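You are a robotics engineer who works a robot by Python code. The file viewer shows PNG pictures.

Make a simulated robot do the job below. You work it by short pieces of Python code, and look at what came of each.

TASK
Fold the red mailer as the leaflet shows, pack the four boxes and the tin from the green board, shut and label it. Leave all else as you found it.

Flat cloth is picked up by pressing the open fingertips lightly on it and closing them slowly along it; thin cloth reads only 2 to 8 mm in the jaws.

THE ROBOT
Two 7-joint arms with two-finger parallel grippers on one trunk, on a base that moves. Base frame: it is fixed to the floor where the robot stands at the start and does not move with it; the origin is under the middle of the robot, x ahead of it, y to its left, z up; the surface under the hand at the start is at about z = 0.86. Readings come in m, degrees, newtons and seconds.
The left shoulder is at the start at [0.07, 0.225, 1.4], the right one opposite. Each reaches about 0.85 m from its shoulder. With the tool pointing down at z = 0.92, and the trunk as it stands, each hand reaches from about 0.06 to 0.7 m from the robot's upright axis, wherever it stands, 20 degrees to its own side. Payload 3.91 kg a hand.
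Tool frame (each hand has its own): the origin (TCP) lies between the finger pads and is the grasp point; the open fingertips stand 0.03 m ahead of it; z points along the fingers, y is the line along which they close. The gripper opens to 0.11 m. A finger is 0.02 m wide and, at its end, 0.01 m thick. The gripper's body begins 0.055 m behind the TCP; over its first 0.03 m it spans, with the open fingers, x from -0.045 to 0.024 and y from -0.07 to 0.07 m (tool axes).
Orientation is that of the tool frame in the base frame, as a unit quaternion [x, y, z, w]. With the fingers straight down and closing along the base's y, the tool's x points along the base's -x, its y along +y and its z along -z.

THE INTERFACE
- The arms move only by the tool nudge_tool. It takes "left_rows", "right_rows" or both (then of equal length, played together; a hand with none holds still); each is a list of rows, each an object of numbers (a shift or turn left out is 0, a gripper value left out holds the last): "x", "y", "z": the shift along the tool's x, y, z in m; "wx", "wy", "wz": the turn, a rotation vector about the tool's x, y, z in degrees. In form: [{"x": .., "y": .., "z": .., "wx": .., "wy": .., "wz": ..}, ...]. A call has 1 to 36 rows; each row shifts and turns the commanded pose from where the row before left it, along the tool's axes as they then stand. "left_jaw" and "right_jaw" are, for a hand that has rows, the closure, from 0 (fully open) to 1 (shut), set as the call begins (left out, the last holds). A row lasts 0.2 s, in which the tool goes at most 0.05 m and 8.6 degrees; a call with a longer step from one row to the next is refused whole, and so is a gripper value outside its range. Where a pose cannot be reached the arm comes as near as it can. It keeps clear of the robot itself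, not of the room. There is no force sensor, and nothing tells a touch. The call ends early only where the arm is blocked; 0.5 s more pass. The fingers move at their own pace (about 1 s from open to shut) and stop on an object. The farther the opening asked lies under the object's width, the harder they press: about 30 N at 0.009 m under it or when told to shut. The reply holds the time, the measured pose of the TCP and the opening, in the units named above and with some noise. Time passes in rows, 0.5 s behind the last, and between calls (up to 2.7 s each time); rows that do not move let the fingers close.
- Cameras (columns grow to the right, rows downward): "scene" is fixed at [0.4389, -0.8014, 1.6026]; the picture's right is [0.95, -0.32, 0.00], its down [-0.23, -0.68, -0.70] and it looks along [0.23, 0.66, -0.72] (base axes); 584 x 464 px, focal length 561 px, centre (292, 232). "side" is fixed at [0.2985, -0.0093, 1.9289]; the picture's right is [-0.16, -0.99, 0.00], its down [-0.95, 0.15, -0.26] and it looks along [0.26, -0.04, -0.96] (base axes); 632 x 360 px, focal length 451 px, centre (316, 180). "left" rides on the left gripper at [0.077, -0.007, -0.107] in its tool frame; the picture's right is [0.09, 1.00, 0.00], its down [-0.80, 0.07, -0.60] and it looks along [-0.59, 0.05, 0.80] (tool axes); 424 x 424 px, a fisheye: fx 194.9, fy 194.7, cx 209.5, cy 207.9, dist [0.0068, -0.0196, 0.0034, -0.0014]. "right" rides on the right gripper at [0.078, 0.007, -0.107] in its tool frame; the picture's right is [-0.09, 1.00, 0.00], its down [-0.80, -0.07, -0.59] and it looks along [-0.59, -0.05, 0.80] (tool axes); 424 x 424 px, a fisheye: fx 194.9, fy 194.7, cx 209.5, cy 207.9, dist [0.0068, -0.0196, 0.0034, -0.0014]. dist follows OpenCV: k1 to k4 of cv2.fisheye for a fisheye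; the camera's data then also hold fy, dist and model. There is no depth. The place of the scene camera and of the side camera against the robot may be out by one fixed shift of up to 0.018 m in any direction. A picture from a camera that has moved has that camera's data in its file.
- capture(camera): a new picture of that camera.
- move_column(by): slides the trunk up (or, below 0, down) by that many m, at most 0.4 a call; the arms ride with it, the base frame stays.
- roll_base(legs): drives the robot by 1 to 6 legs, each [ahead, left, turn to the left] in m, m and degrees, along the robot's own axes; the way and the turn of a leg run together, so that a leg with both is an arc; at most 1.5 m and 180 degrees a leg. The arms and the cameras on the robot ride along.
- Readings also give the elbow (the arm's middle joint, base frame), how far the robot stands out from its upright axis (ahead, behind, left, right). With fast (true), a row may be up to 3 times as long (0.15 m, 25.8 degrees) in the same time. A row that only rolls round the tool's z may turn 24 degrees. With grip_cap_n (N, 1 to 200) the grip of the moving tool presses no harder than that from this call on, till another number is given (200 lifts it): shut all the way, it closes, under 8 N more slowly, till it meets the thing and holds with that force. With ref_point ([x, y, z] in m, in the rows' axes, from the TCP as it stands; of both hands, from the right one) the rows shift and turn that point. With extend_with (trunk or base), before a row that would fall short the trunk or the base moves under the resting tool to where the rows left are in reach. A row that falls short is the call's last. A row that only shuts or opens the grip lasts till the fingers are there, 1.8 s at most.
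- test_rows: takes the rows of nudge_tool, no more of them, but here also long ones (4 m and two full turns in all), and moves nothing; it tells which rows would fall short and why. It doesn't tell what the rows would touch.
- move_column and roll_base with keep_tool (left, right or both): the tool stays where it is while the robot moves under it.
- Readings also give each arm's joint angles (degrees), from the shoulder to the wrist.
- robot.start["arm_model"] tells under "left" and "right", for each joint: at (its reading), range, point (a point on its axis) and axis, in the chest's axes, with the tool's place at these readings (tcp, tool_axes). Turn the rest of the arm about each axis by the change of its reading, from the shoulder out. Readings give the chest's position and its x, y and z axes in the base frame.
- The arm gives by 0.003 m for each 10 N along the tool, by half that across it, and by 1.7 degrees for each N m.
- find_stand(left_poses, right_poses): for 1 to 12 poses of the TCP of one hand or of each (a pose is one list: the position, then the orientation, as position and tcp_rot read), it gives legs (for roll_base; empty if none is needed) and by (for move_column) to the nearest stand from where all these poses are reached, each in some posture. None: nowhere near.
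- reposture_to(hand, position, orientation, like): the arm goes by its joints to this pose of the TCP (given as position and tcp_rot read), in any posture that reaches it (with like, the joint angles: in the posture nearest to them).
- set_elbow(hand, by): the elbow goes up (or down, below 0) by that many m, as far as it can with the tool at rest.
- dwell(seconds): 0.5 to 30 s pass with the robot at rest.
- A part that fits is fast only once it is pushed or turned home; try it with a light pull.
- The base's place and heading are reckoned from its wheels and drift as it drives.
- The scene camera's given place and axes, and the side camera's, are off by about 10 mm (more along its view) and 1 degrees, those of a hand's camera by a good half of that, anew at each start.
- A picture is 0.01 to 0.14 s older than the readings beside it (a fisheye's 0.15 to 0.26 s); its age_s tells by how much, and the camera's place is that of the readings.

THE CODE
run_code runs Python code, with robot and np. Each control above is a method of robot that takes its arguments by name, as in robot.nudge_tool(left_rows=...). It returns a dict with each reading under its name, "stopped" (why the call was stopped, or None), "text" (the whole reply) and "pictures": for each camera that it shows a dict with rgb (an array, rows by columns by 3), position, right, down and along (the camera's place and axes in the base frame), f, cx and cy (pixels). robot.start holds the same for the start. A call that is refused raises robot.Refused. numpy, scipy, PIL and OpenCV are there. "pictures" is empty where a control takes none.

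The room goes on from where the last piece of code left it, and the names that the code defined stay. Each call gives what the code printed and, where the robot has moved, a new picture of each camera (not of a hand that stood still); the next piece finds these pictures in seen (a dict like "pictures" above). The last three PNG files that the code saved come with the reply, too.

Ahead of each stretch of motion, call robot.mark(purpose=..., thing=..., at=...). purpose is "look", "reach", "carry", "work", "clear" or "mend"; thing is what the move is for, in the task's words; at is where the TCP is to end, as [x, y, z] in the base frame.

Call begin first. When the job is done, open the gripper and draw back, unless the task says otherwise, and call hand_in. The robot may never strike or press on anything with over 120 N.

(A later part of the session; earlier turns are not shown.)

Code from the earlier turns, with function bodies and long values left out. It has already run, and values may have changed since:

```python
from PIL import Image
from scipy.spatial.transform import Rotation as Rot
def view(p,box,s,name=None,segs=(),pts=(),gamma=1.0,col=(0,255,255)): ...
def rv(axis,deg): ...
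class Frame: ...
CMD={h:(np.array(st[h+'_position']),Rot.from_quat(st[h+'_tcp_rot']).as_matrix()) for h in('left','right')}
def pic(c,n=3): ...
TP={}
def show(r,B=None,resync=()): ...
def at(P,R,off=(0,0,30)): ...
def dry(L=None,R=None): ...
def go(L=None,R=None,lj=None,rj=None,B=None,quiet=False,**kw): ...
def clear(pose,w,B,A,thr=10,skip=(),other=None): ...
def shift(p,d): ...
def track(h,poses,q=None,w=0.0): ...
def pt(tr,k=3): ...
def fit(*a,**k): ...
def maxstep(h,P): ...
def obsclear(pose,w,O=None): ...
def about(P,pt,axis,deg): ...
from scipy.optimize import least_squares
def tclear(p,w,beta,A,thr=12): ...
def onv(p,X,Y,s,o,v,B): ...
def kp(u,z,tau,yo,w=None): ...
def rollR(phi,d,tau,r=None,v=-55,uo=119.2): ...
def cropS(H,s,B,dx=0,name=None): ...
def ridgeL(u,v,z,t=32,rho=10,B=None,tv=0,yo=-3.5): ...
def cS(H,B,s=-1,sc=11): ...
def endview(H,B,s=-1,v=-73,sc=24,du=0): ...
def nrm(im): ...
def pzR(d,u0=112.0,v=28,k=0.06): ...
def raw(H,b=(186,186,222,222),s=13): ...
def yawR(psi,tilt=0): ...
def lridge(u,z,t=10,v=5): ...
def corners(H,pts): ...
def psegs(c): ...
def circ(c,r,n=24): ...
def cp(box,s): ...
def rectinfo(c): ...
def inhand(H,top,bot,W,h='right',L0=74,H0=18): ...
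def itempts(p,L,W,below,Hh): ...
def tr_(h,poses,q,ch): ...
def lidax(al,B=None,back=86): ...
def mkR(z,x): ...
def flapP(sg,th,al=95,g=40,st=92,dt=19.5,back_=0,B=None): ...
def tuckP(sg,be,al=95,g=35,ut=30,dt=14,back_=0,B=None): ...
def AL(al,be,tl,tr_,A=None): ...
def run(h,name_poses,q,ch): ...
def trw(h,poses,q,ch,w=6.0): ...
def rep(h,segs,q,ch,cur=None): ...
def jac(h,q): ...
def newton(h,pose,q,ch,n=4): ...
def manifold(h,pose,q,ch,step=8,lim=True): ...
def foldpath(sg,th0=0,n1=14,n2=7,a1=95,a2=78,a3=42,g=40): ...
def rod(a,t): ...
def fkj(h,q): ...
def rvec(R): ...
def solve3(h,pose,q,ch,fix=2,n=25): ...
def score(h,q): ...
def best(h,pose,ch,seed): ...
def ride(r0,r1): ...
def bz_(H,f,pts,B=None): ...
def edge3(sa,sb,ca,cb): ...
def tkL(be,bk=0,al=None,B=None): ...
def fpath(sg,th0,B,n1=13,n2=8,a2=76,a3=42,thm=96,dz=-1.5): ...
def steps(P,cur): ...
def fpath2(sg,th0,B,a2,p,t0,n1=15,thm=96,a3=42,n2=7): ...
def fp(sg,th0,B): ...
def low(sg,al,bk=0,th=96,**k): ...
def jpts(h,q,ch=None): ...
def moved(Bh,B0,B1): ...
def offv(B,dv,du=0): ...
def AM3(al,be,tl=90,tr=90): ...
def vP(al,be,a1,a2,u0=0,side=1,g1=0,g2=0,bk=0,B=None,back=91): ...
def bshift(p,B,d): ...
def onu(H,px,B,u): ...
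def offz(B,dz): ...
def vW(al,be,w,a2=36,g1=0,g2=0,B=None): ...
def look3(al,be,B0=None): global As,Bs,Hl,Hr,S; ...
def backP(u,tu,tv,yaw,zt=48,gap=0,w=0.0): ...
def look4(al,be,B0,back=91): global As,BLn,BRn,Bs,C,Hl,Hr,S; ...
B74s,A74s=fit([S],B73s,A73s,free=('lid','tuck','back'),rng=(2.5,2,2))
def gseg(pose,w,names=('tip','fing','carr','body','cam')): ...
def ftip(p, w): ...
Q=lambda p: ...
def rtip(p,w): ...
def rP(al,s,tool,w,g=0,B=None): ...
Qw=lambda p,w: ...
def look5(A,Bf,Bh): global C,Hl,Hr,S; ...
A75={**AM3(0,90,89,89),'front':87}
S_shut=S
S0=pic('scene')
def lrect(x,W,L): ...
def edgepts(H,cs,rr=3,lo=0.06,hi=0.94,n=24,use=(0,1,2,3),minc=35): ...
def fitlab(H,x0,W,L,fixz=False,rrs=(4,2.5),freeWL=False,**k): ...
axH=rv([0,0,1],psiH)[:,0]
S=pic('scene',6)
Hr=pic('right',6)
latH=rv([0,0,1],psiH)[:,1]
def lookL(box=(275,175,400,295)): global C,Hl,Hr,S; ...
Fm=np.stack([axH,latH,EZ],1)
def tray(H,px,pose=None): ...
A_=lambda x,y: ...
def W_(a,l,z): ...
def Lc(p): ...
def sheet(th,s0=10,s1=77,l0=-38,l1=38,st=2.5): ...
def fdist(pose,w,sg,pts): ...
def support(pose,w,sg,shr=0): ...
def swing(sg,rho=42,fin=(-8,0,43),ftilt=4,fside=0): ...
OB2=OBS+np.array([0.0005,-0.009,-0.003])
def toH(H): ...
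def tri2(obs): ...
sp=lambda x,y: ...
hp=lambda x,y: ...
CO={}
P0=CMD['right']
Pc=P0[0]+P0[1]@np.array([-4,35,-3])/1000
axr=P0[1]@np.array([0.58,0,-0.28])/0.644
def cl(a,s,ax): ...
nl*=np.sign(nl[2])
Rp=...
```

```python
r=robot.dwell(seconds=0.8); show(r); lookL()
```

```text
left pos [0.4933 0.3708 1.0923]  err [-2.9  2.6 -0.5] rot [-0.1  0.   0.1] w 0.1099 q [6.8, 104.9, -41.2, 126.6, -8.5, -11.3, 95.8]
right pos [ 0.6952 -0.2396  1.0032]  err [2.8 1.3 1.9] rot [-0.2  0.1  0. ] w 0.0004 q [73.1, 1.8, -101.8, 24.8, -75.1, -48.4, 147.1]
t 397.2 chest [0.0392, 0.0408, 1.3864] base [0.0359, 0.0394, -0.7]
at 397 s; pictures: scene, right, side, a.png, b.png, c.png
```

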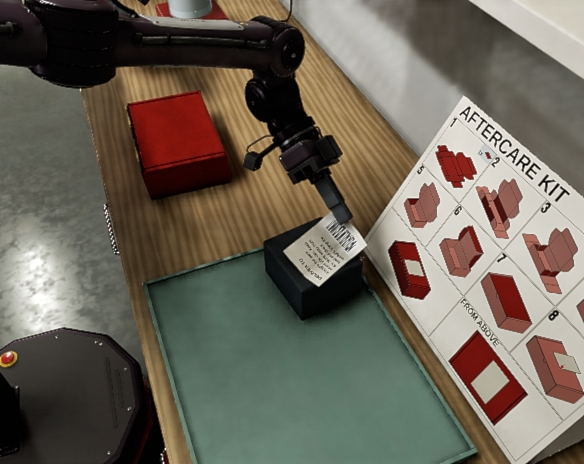

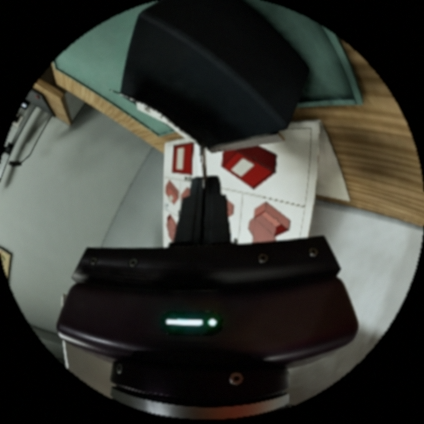

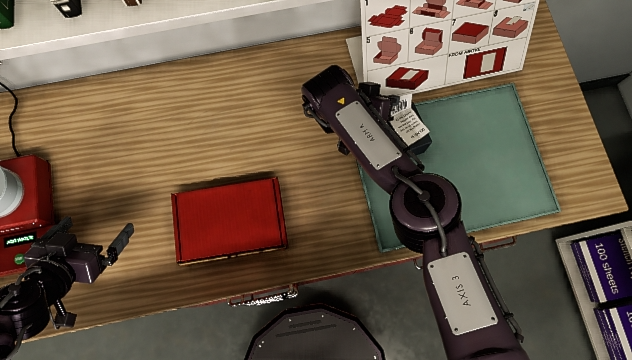

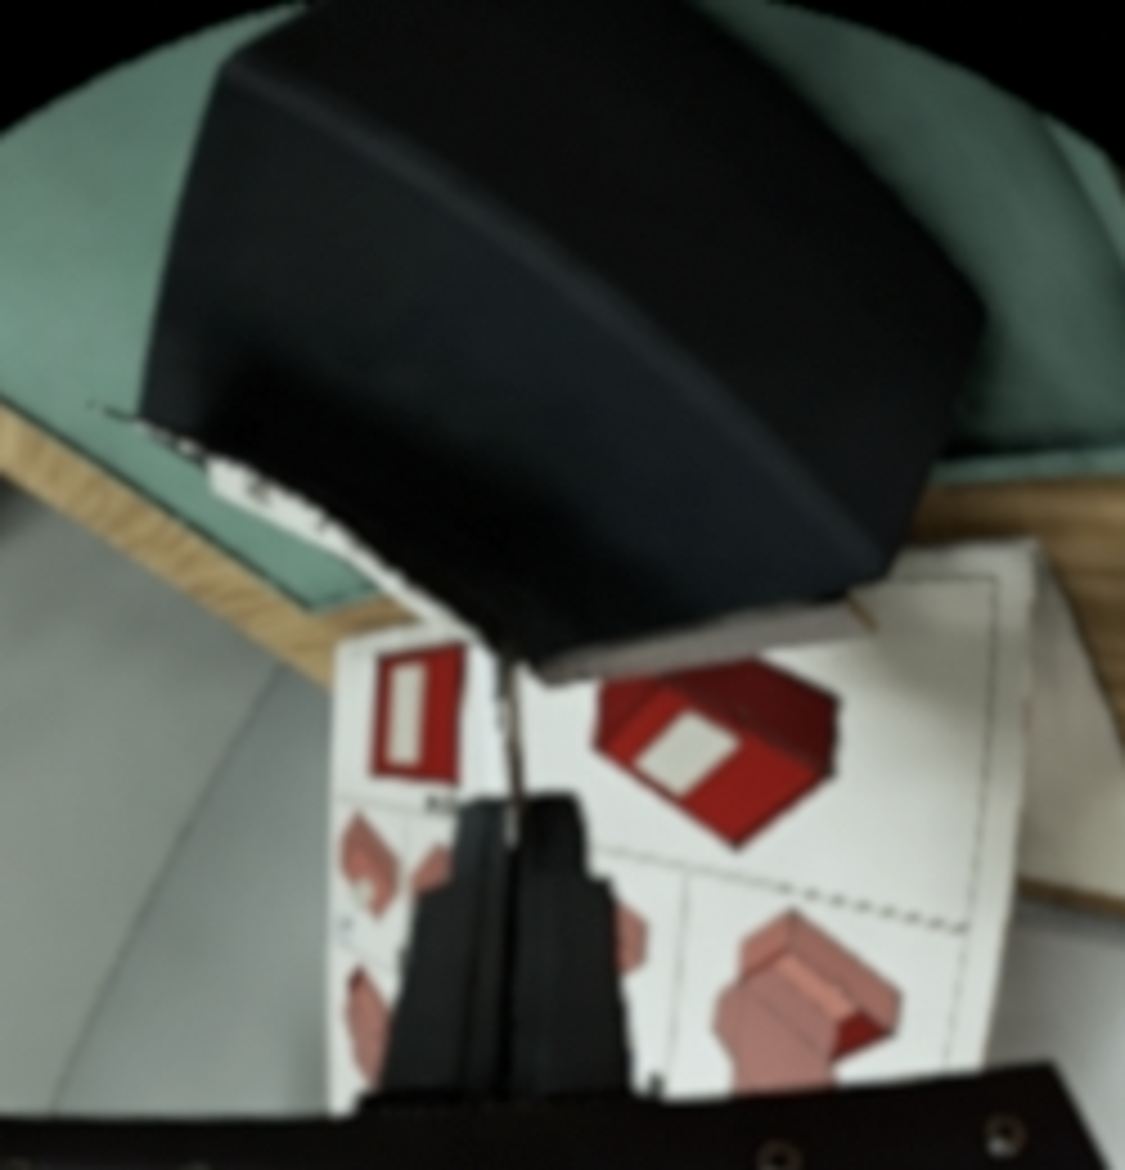

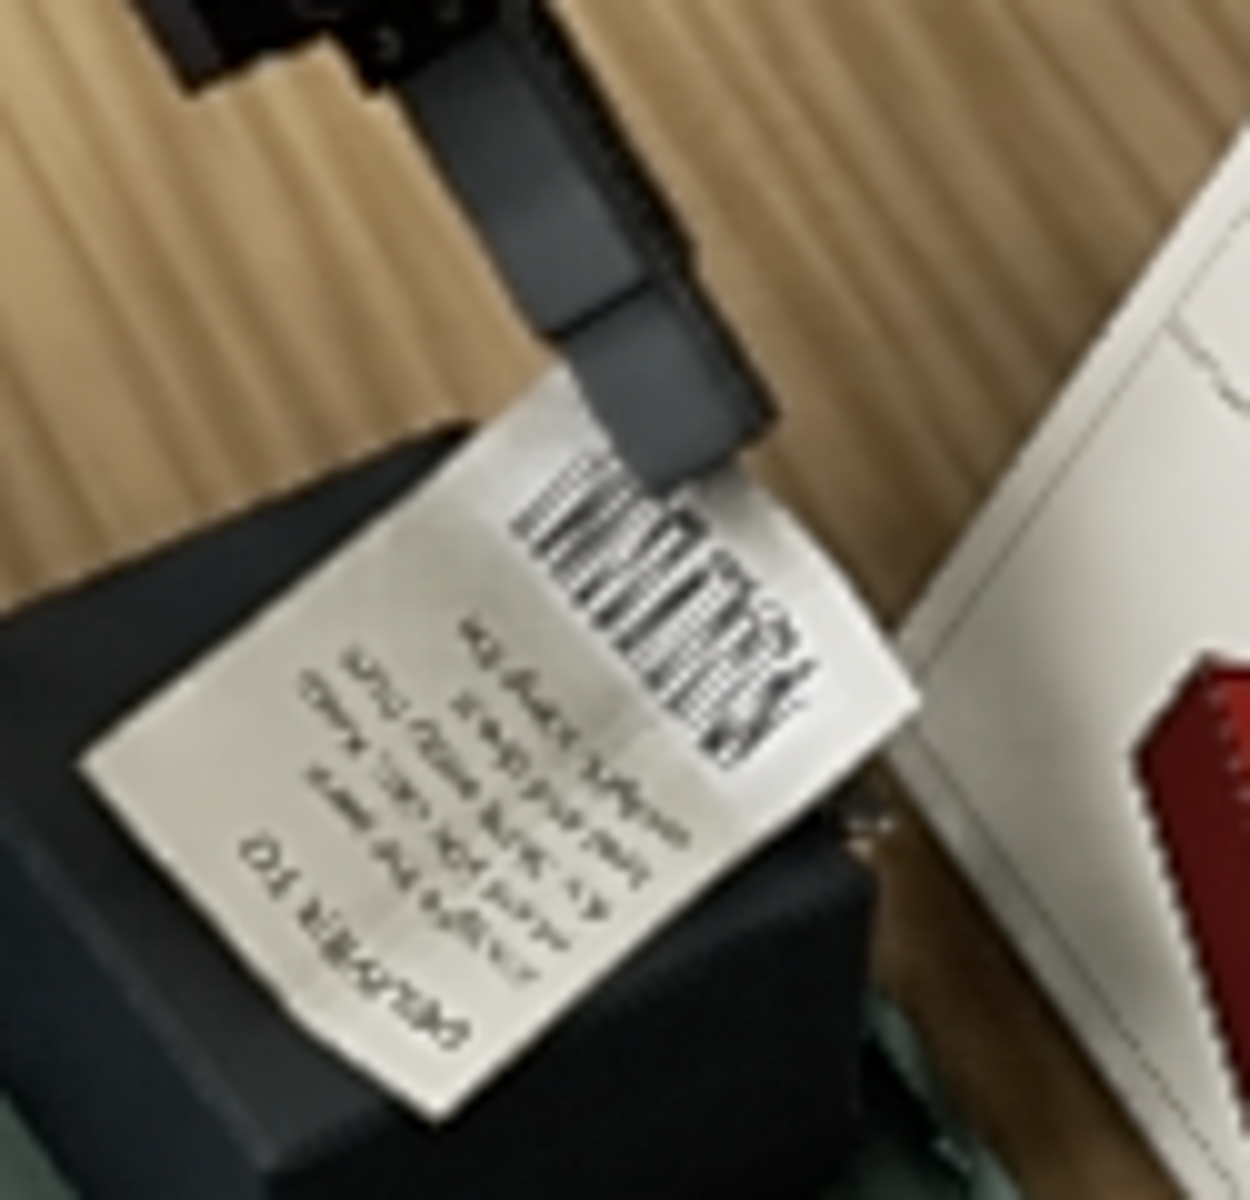

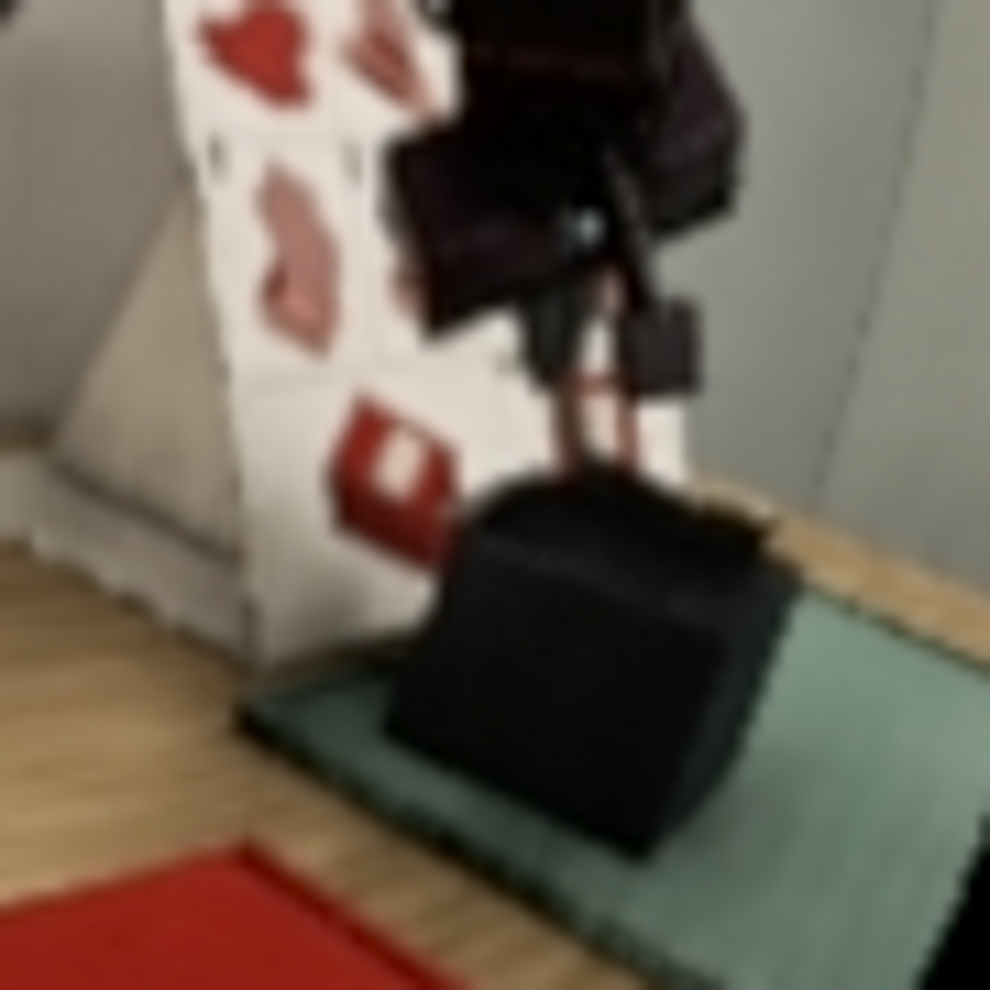

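```python
C=pic('side',5); SH=toH(S); CH=toH(C)
view(C,(380,85,445,160),15,'c.png',gamma=1.0)
view(Hr,(95,60,235,200),9,'a.png',gamma=0.6)
view(S,(275,195,385,300),12,'b.png',gamma=1.6)
```

```text
at 397 s; pictures: c.png, a.png, b.png
```

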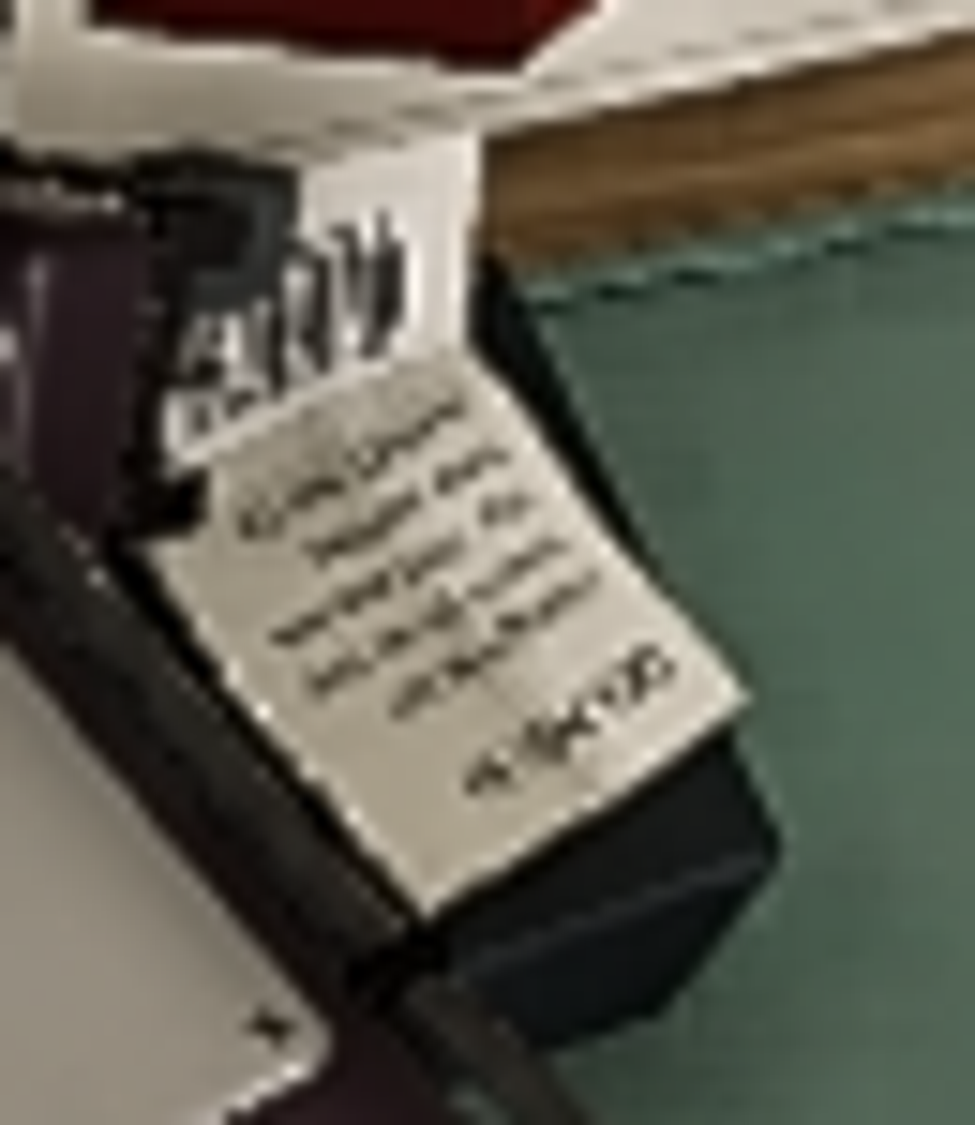

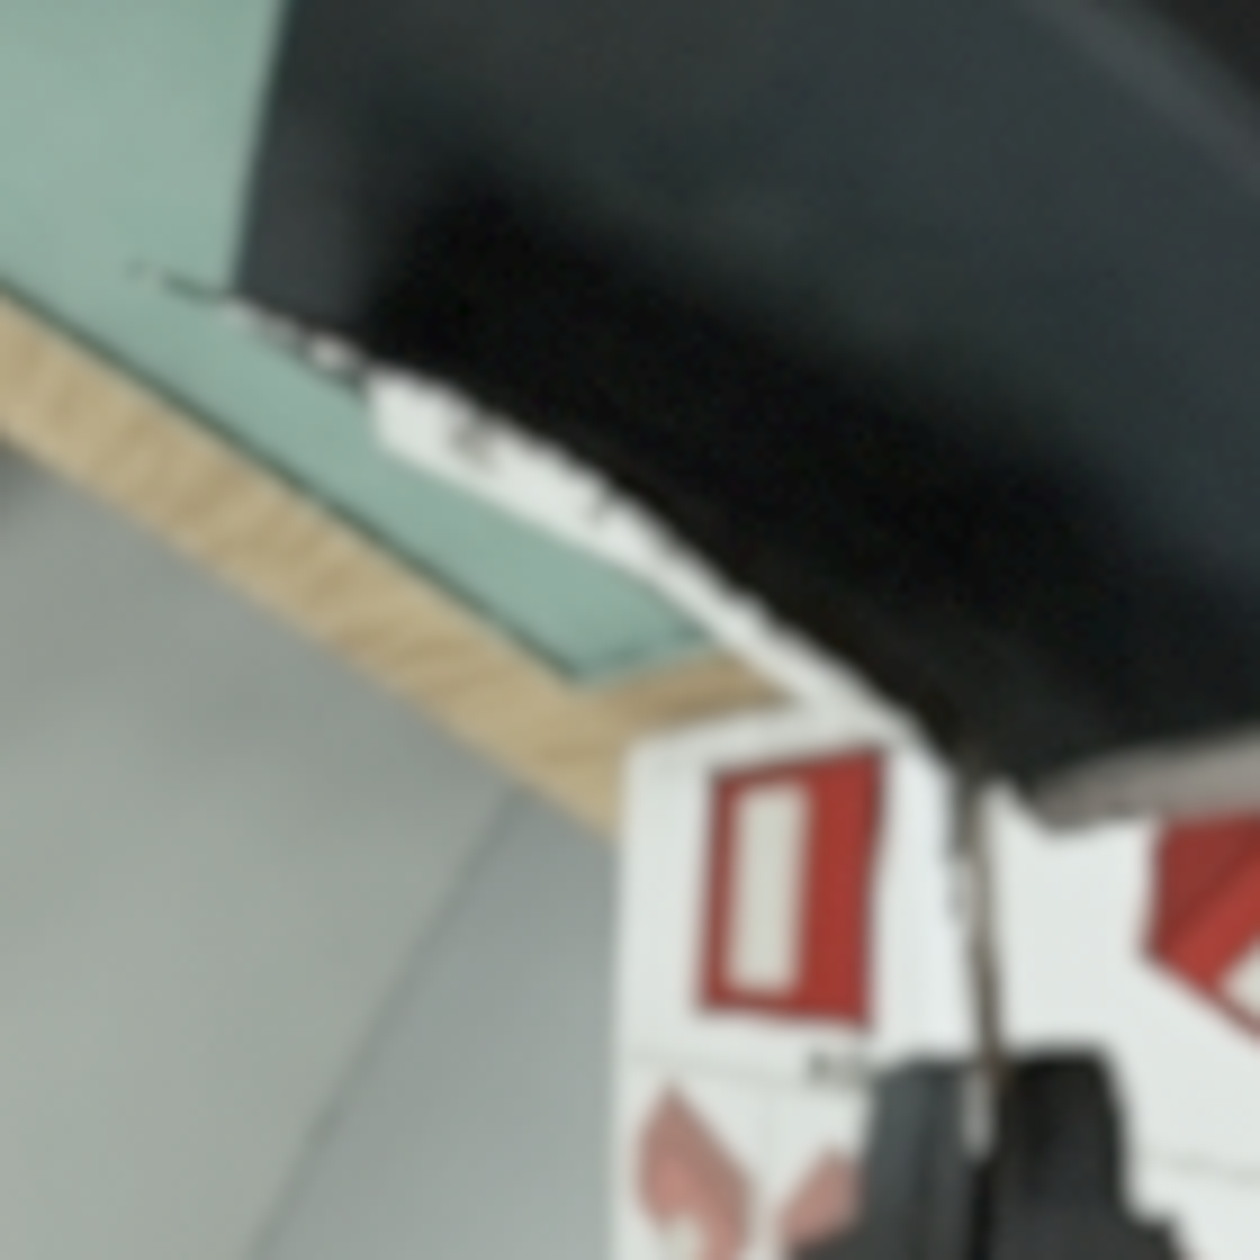

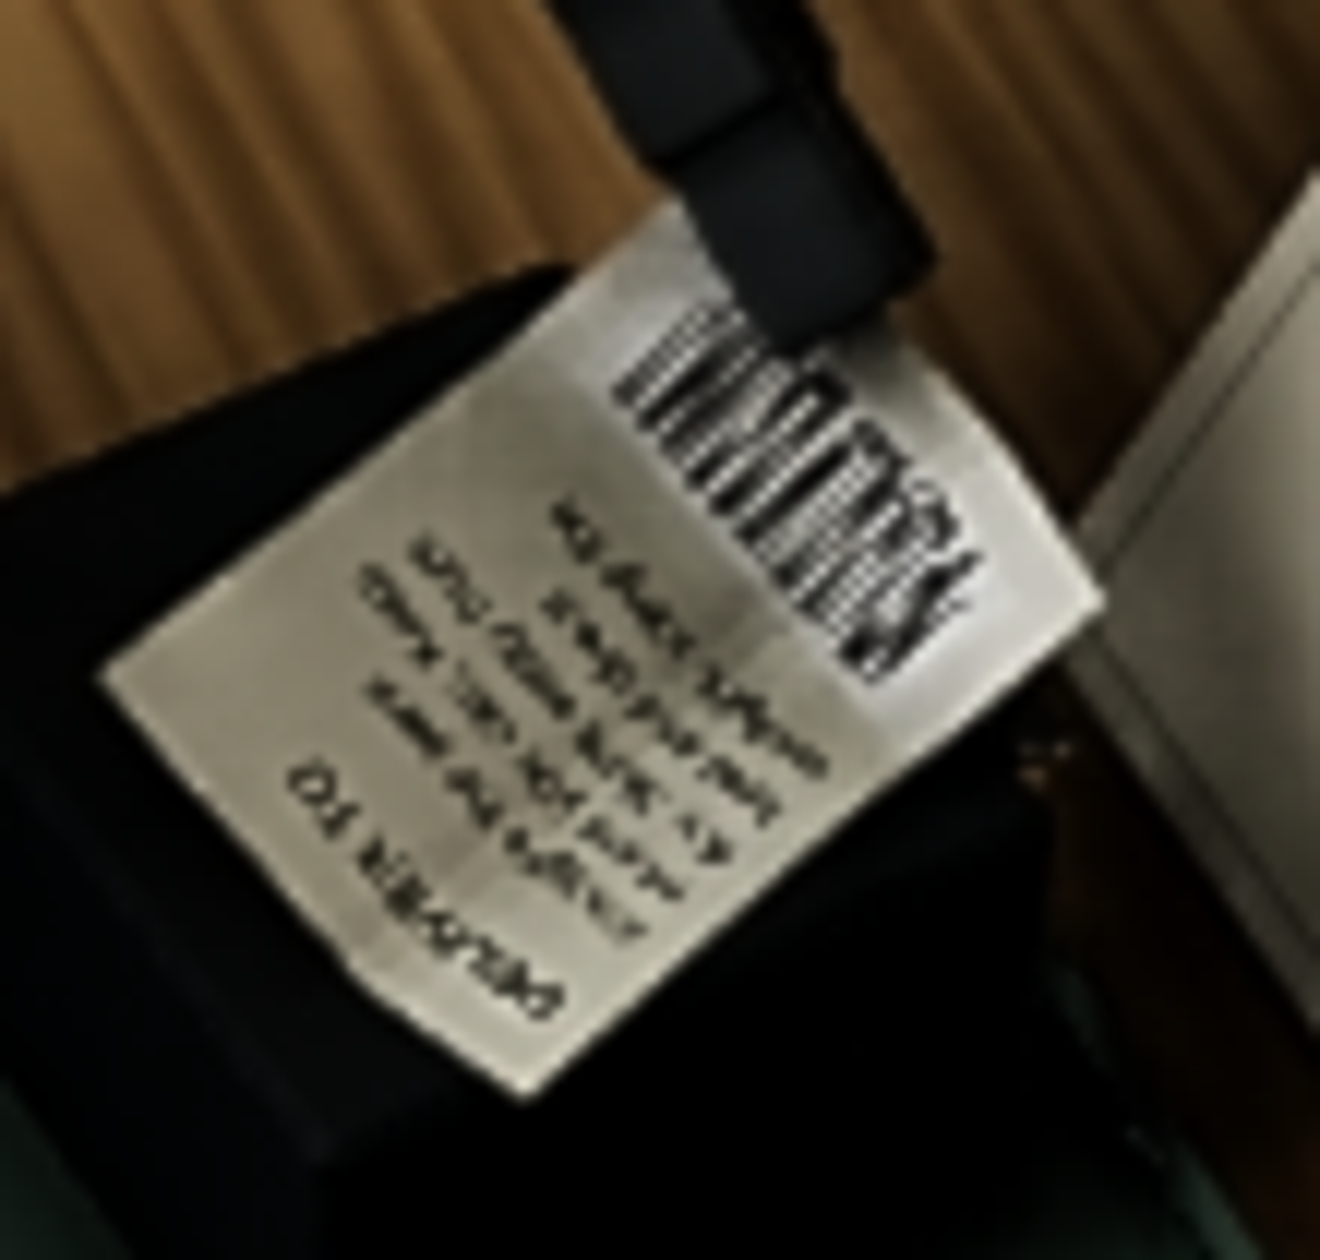

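```python
sp=lambda x,y:(x/12+275-0.46,y/12+195-0.46); cpx=lambda x,y:(x/15+380-0.47,y/15+85-0.47); hp=lambda x,y:(x/9+95-0.44,y/9+60-0.44)
p,R=TP['right']; CO={}
for nm,ob in(('NL',[(SH,sp(98,680)),(CH,cpx(427,922)),(Hr,hp(128,262))]),('NR',[(SH,sp(528,1103)),(CH,cpx(750,695)),(Hr,hp(375,445))]),('FR',[(SH,sp(1105,603)),(CH,cpx(482,128))]),('Rk',[(SH,sp(912,752)),(CH,cpx(468,342))]),('Nk',[(SH,sp(362,985)),(CH,cpx(640,768))]),('V',[(SH,sp(790,625)),(CH,cpx(355,372))])):
    X,e=tri2(ob); CO[nm]=X; print(nm,np.round(Lc(X),1),'tool',np.round((X-p)@R*1000,1),e)
for a,b in(('NL','NR'),('NR','Rk'),('Rk','FR'),('Nk','NR'),('Nk','NL'),('V','Rk'),('V','Nk')): print(a,b,round(np.linalg.norm(CO[a]-CO[b])*1000,1))
for nm,px in(('left edge at finger',(672,200)),('far edge at finger',(885,315)),('left kink',(505,340)),('far kink',(1010,452))):
    o,d=tray(SH,sp(*px)); print(nm,np.round(o+d*(0-o[1])/d[1],1))
```

```text
NL [-78.6   3.3  23.4] tool [ 91.1 -57.8  22.1] [0.5, 2.2, 2.1]
NR [-58.5 -64.7   1.5] tool [ 65.5 -67.3  91.1] [0.9, 1.2, 1.4]
FR [ 31.6 -53.5  28. ] tool [-10.6 -12.9  77.2] [0.1, 0.1]
Rk [  8.9 -46.    5.6] tool [ 21.8 -13.3  82.2] [0.9, 0.9]
Nk [-66.1 -41.5   4.1] tool [ 77.7 -62.1  70.4] [1.5, 1.5]
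V [  6.4 -24.8  12. ] tool [27.3 -7.4 61.5] [1.0, 1.0]
NL NR 74.2
NR Rk 70.1
Rk FR 32.8
Nk NR 24.5
Nk NL 50.4
V Rk 22.2
V Nk 74.9
left edge at finger [15.8  0.   8. ]
far edge at finger [-0.7  0.  33.8]
left kink [44.8  0.  12.7]
far kink [-5.7  0.  56.3]
at 397 s; pictures: none, as the robot has not moved
```

```python
gam=np.radians(9); E1=np.array([-np.sin(gam),0,np.cos(gam)]); E2=np.array([np.cos(gam),0,np.sin(gam)]); FLt=np.array([2.,0,5.5])
def labR(psi,th,de):
    # psi: azimuth of the label's long axis (gripped end -> free end); th: its slope down; de: slope of the end edge away from the grip
    Q=rv([0,0,1],psi)@rv([0,1,0],th)@rv([-1,0,0],de)
    return Q@np.stack([[1,0,0],[0,1,0],[0,0,1]],1)@np.stack([E2,E1,np.cross(E2,E1)],1).T
def labP(Pw,psi,th,de): return at(Pw,labR(psi,th,de),FLt)
P0=CMD['right']; s_=least_squares(lambda x:Rot.from_matrix(labR(*x)@P0[1].T).as_rotvec(),[170,43,44]); ang0=s_.x; F0=P0[0]+P0[1]@FLt/1000; print(ang0,s_.cost,F0)
Bfix,Afix=fit([S,C],B74s,{**A75,'front':84},free=('lid','front','back'),rng=(2.5,2))
BH=Frame(Bfix.o[0]+0.0005,Bfix.o[1]-0.010,Bfix.ang,Bfix.o[2]); Afix={**Afix,'tuck':86}
def labpts(p):
    a,b=np.meshgrid(np.linspace(0,76,5),np.linspace(0,113,7)); return p[0]+(FLt+a.reshape(-1,1)*E1+b.reshape(-1,1)*E2)@p[1].T/1000
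TH=55
Fh=BH.p(59,-12,205); psi1=360+BH.ang
def carry(n=27):
    out=[]
    for t in np.linspace(0,1,n+1)[1:]:
        sm=lambda x:np.clip(x,0,1)**2*(3-2*np.clip(x,0,1))
        k=np.interp(t,[0,0.08,0.2,0.9,1],[0,0.0,0.09,0.95,1]); m=sm((t-0.05)/0.95)
        Pw=F0+(Fh-F0)*m; Pw[2]=F0[2]+(1.085-F0[2])*sm(t/0.24)+(Fh[2]-1.085)*sm((t-0.7)/0.3); Pw[0]+=-0.015*sm(t/0.2)*(1-m)
        out.append(labP(Pw,ang0[0]+(psi1-ang0[0])*k,ang0[1]+(TH-ang0[1])*sm(t),ang0[2]*(1-sm((t-0.1)/0.9))))
    return out
Cp=carry(29); print(maxstep('right',Cp))
lay=[labP(BH.p(59,v,z),psi1,th,de) for v,z,th,de in((-10,165,55,0),(-25,142,50,3),(-38,122,44,8),(-47,105,36,14),(-52,92,28,20))]
t=track('right',Cp+lay)
for i,(p,(q,e,er)) in enumerate(zip(Cp+lay,t)):
    if i%2==0 or i>=len(Cp)-1: print(i,np.round(p[0],3),np.round(q).astype(int).tolist(),round(e,1),round(er,1),'low',round(labpts(p)[:,2].min(),3),obsclear(p,0,OB2),clear(p,0,BH,Afix,thr=15,other=(TP['left'],0.11)))
print(dry(R=Cp))
```

```text
[171.87137732  43.81502634  45.21749699] 2.679294796421957e-16 [ 0.69239877 -0.2445721   0.99670833]
fit [512.03 152.21  -0.78] {'lid': np.float64(81.4), 'front': np.float64(82.8), 'back': np.float64(94.2)} n [404, 406] med 1.27
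(np.float64(0.021), np.float64(7.1))
0 [ 0.691 -0.241  1.006] [73, 3, -102, 25, -75, -48, 147] 0.0 0.0 low 0.884 (35, 'tip') {}
2 [ 0.683 -0.238  1.036] [77, 10, -101, 41, -83, -50, 155] 0.0 0.0 low 0.914 (65, 'tip') {}
4 [ 0.669 -0.226  1.072] [90, 14, -119, 64, -83, -37, 166] 0.0 0.0 low 0.951 (101, 'tip') {}
6 [ 0.657 -0.207  1.089] [94, 19, -121, 80, -81, -43, 163] 0.0 0.0 low 0.969 (119, 'tip') {}
8 [ 0.642 -0.181  1.089] [98, 23, -125, 93, -72, -50, 157] 0.0 0.0 low 0.97 (124, 'tip') {}
10 [ 0.625 -0.151  1.089] [102, 24, -132, 103, -59, -56, 149] 0.0 0.0 low 0.972 (134, 'tip') {}
12 [ 0.606 -0.118  1.089] [110, 19, -145, 110, -40, -61, 141] 0.0 0.0 low 0.975 (154, 'tip') {}
14 [ 0.586 -0.084  1.089] [102, 33, -146, 115, 16, -64, 78] 0.0 0.0 low 0.978 (170, 'cam') {}
16 [ 0.567 -0.049  1.088] [93, 36, -146, 115, 43, -54, 48] 0.0 0.0 low 0.981 (167, 'cam') {}
18 [ 0.548 -0.016  1.088] [90, 36, -146, 114, 49, -41, 39] 0.0 0.0 low 0.984 (164, 'cam') {}
20 [0.531 0.014 1.087] [89, 36, -146, 112, 50, -27, 37] 0.0 0.0 low 0.986 (164, 'cam') {}
22 [0.517 0.04  1.083] [88, 34, -146, 108, 48, -13, 39] 0.0 0.0 low 0.985 (162, 'cam') {}
24 [0.507 0.06  1.077] [87, 31, -146, 101, 48, 2, 42] 0.0 0.0 low 0.98 (155, 'cam') {}
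26 [0.5   0.074 1.071] [86, 28, -146, 94, 48, 13, 45] 0.0 0.0 low 0.976 (160, 'cam') {}
28 [0.498 0.078 1.068] [85, 26, -146, 90, 49, 20, 48] 0.0 0.0 low 0.973 (157, 'wrist2') {}
29 [0.5   0.078 1.028] [78, 24, -145, 82, 51, 22, 48] 0.0 0.0 low 0.933 (126, 'wrist2') {}
30 [0.485 0.078 1.005] [76, 22, -146, 80, 51, 22, 41] 0.0 0.0 low 0.914 (121, 'wrist2') {}
31 [0.472 0.079 0.985] [75, 22, -146, 80, 48, 24, 33] 0.0 0.0 low 0.897 (121, 'wrist2') {'body/oR': 14.2, 'body/rR': 14.3}
32 [0.463 0.079 0.969] [76, 21, -146, 81, 42, 24, 22] 0.0 0.0 low 0.885 (122, 'wrist2') {'tip/lid': 8.8, 'fing/lid': 11.1, 'body/oR': 14.5, 'body/rR': 14.5}
33 [0.458 0.079 0.956] [78, 21, -146, 83, 35, 21, 11] 0.0 0.0 low 0.877 (124, 'wrist2') {'tip/lid': -2.8, 'fing/lid': -0.8, 'tip/tuck': 11.5, 'fing/tuck': 10.5, 'fing/dR': 14.8, 'body/oR': 14.5, 'body/rR': 14.4}
every row is in reach
at 397 s; pictures: scene, side
```

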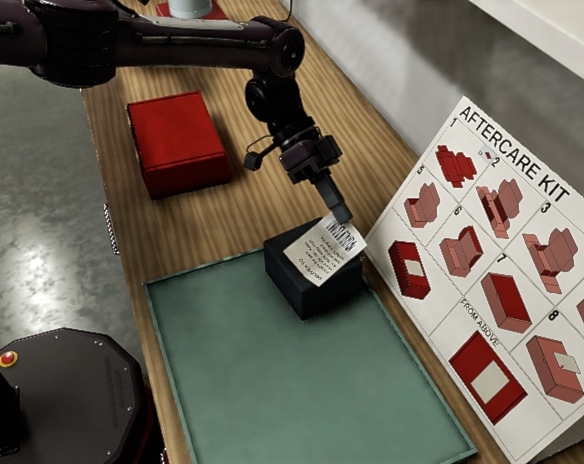

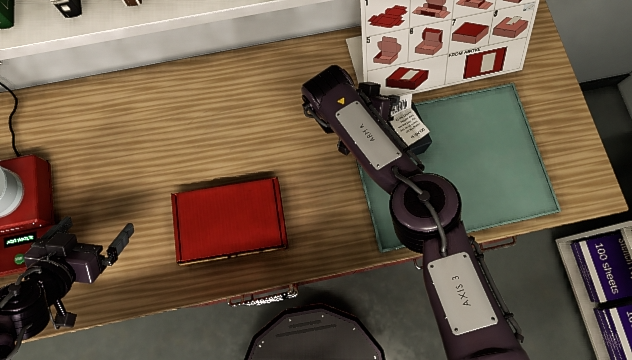

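```python
print('lid picture change since shut',np.abs(S['rgb'][95:195,125:232].astype(float)-S0['rgb'][95:195,125:232]).mean())
robot.mark(purpose='carry',thing='label',at=[float(x) for x in lay[-1][0]])
r=go(R=Cp[:7])
S=pic('scene',3);Hr=pic('right',3);Hl=pic('left',3);C=pic('side',3); SH=toH(S); CH=toH(C)
def lsegs(p):
    c=[p[0]+p[1]@(FLt+a*E1+b*E2)/1000 for a,b in((0,0),(76,0),(76,113),(0,113))]; return [(c[i],c[(i+1)%4]) for i in range(4)]
view(SH,(240,110,400,300),6.5,'b.png',lsegs(TP['right']),gamma=0.8)
view(Hr,(90,0,340,260),4.5,'a.png',lsegs(TP['right']),gamma=0.8)
Image.fromarray(np.hstack([view(S_shut,(115,80,240,205),7,None,gamma=0.6),view(S,(115,80,240,205),7,None,gamma=0.6)])).save('c.png')
```

```text
lid picture change since shut 21.215825545171338
left pos [0.4936 0.3706 1.0924]  err [-2.6  2.4 -0.4] rot [-0.1  0.   0. ] w 0.1099 q [6.6, 104.6, -41.1, 126.4, -8.5, -11.3, 95.6]
right pos [ 0.6577 -0.2069  1.0911]  err [ 0.7 -0.3  1.6] rot [-0.  -0.2  0.1] w 0.0003 q [96.0, 18.4, -122.6, 81.3, -80.5, -41.8, 165.4]
t 399.3 chest [0.0398, 0.0386, 1.3873] base [0.0359, 0.0394, -0.7]
at 399 s; pictures: scene, right, side, b.png, a.png, c.png
```

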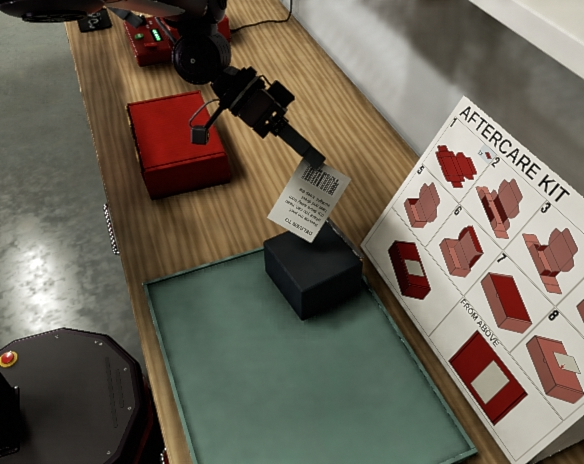

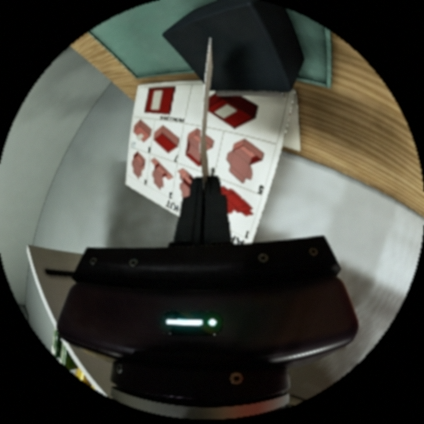

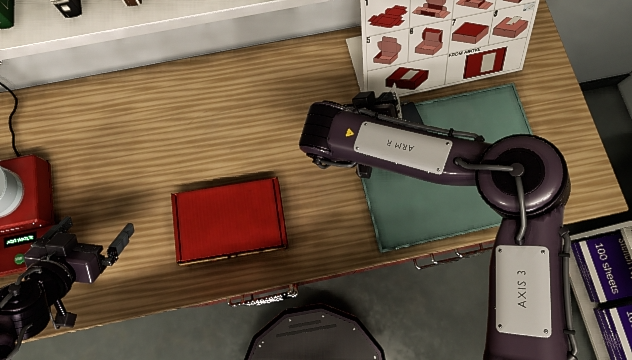

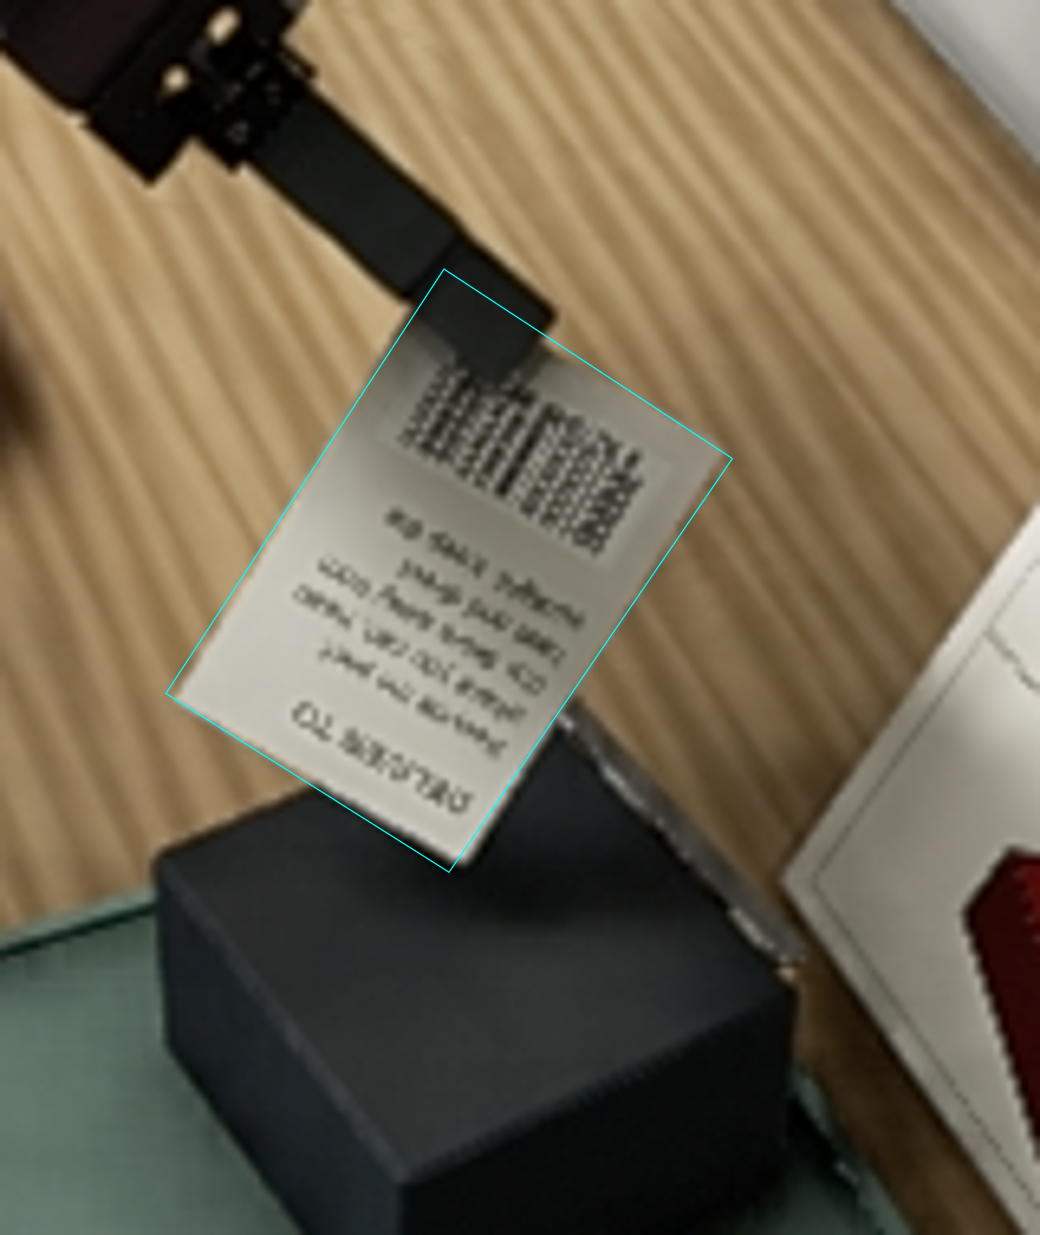

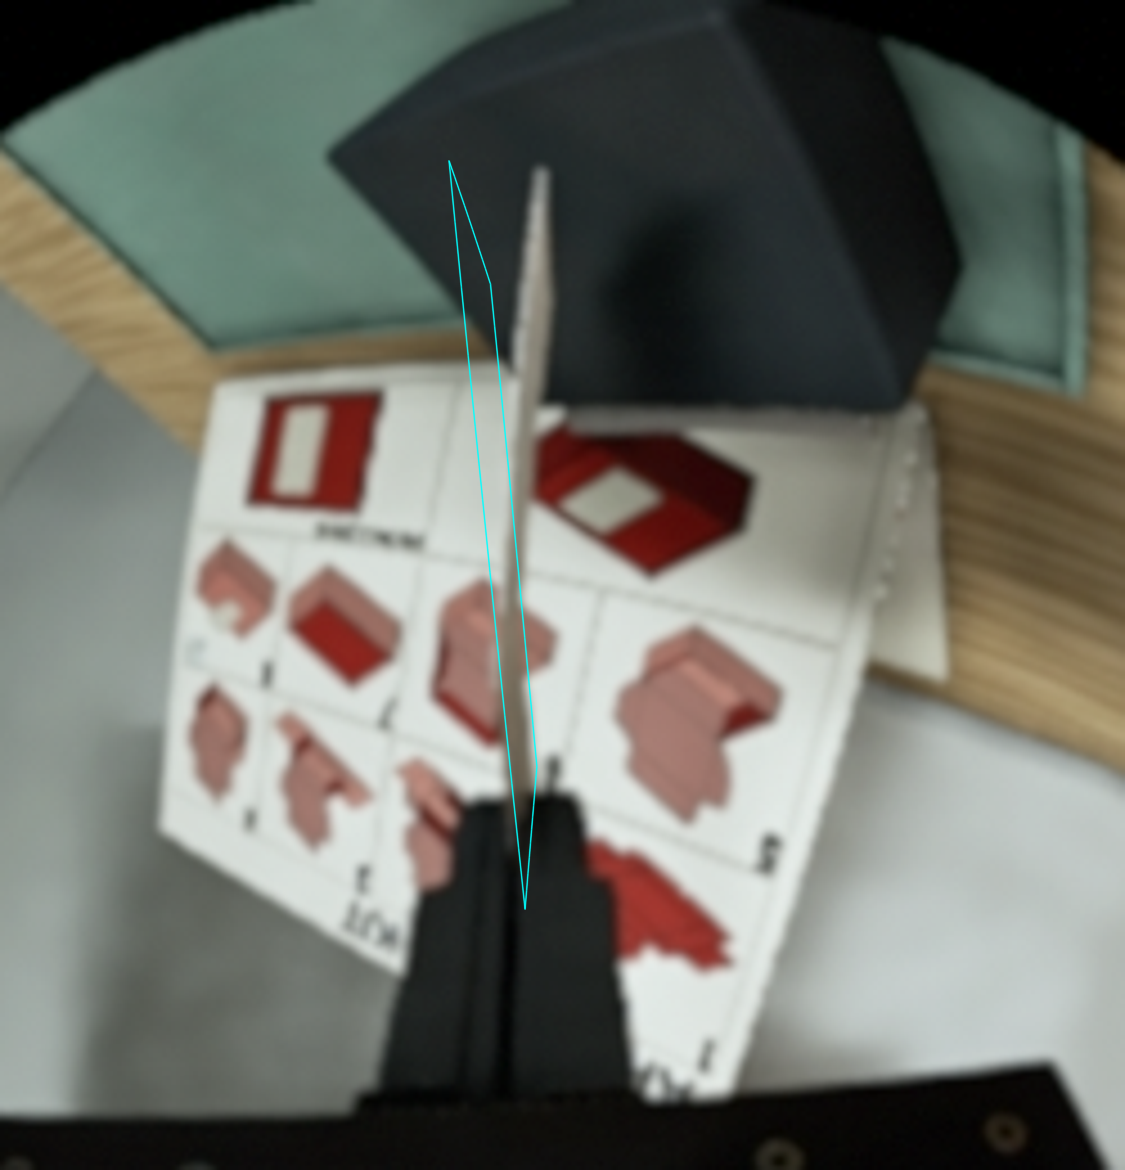

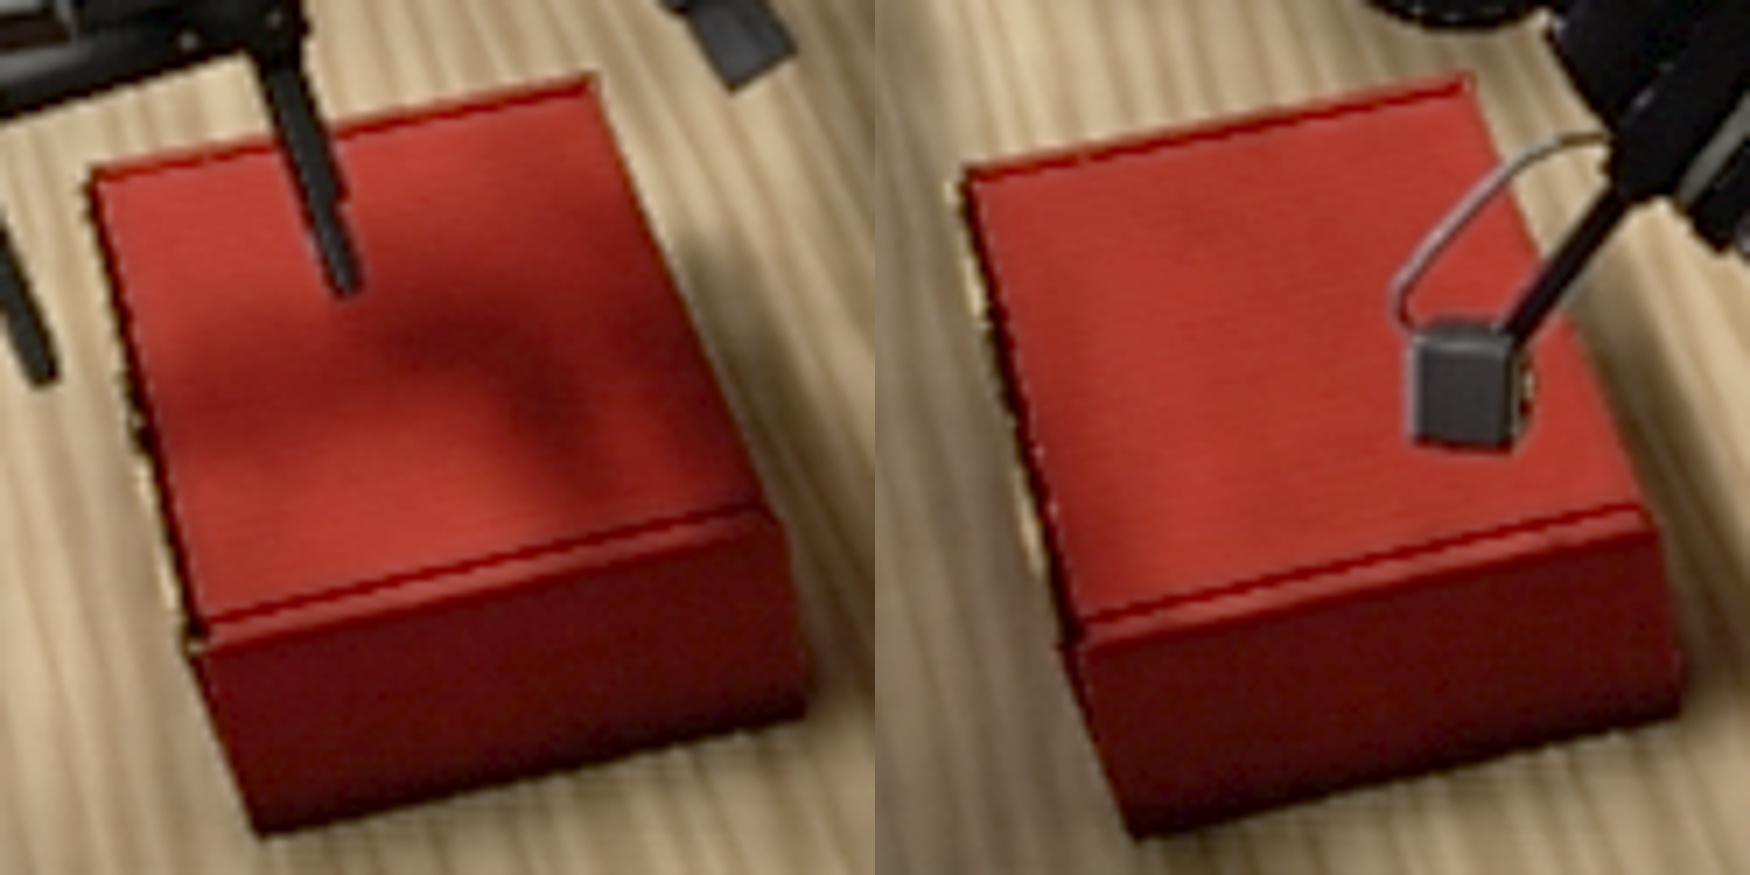

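```python
sp=lambda x,y:(x/6.5+240-0.42,y/6.5+110-0.42); hp=lambda x,y:(x/4.5+90-0.39,y/4.5-0.39)
p,R=TP['right']; CT={}
for nm,ob in(('NL',[(SH,sp(177,698)),(Hr,hp(541,166))]),('NR',[(SH,sp(462,868)),(Hr,hp(555,298))])):
    X,e=tri2(ob); CT[nm]=(X-p)@R*1000; print(nm,np.round(CT[nm],1),e)
for nm,px,y in(('FR',(723,462),2),('Le',(412,303),0),('Fe',(545,345),0)):
    o,d=tray(SH,sp(*px)); CT[nm]=o+d*(y-o[1])/d[1]; print(nm,np.round(CT[nm],1))
for a,b in(('Le','NL'),('FR','NR'),('Fe','FR'),('NL','NR')):
    d=CT[b]-CT[a]; print(a,b,round(np.degrees(np.arctan2(d[2],d[0])),1),round(np.linalg.norm(d),1))
print('gravity in tool',np.round(-R[2],2))
```

```text
NL [113.8  12.   27.6] [1.5, 1.5]
NR [ 99.4  13.2 102.7] [2.1, 2.1]
FR [-7.8  2.  80.1]
Le [12.1  0.   5.5]
Fe [-0.6  0.  33.2]
Le NL 12.3 104.7
FR NR 11.9 110.2
Fe FR 98.8 47.5
NL NR 100.8 76.5
gravity in tool [0.63 0.52 0.57]
at 399 s; pictures: none, as the robot has not moved
```

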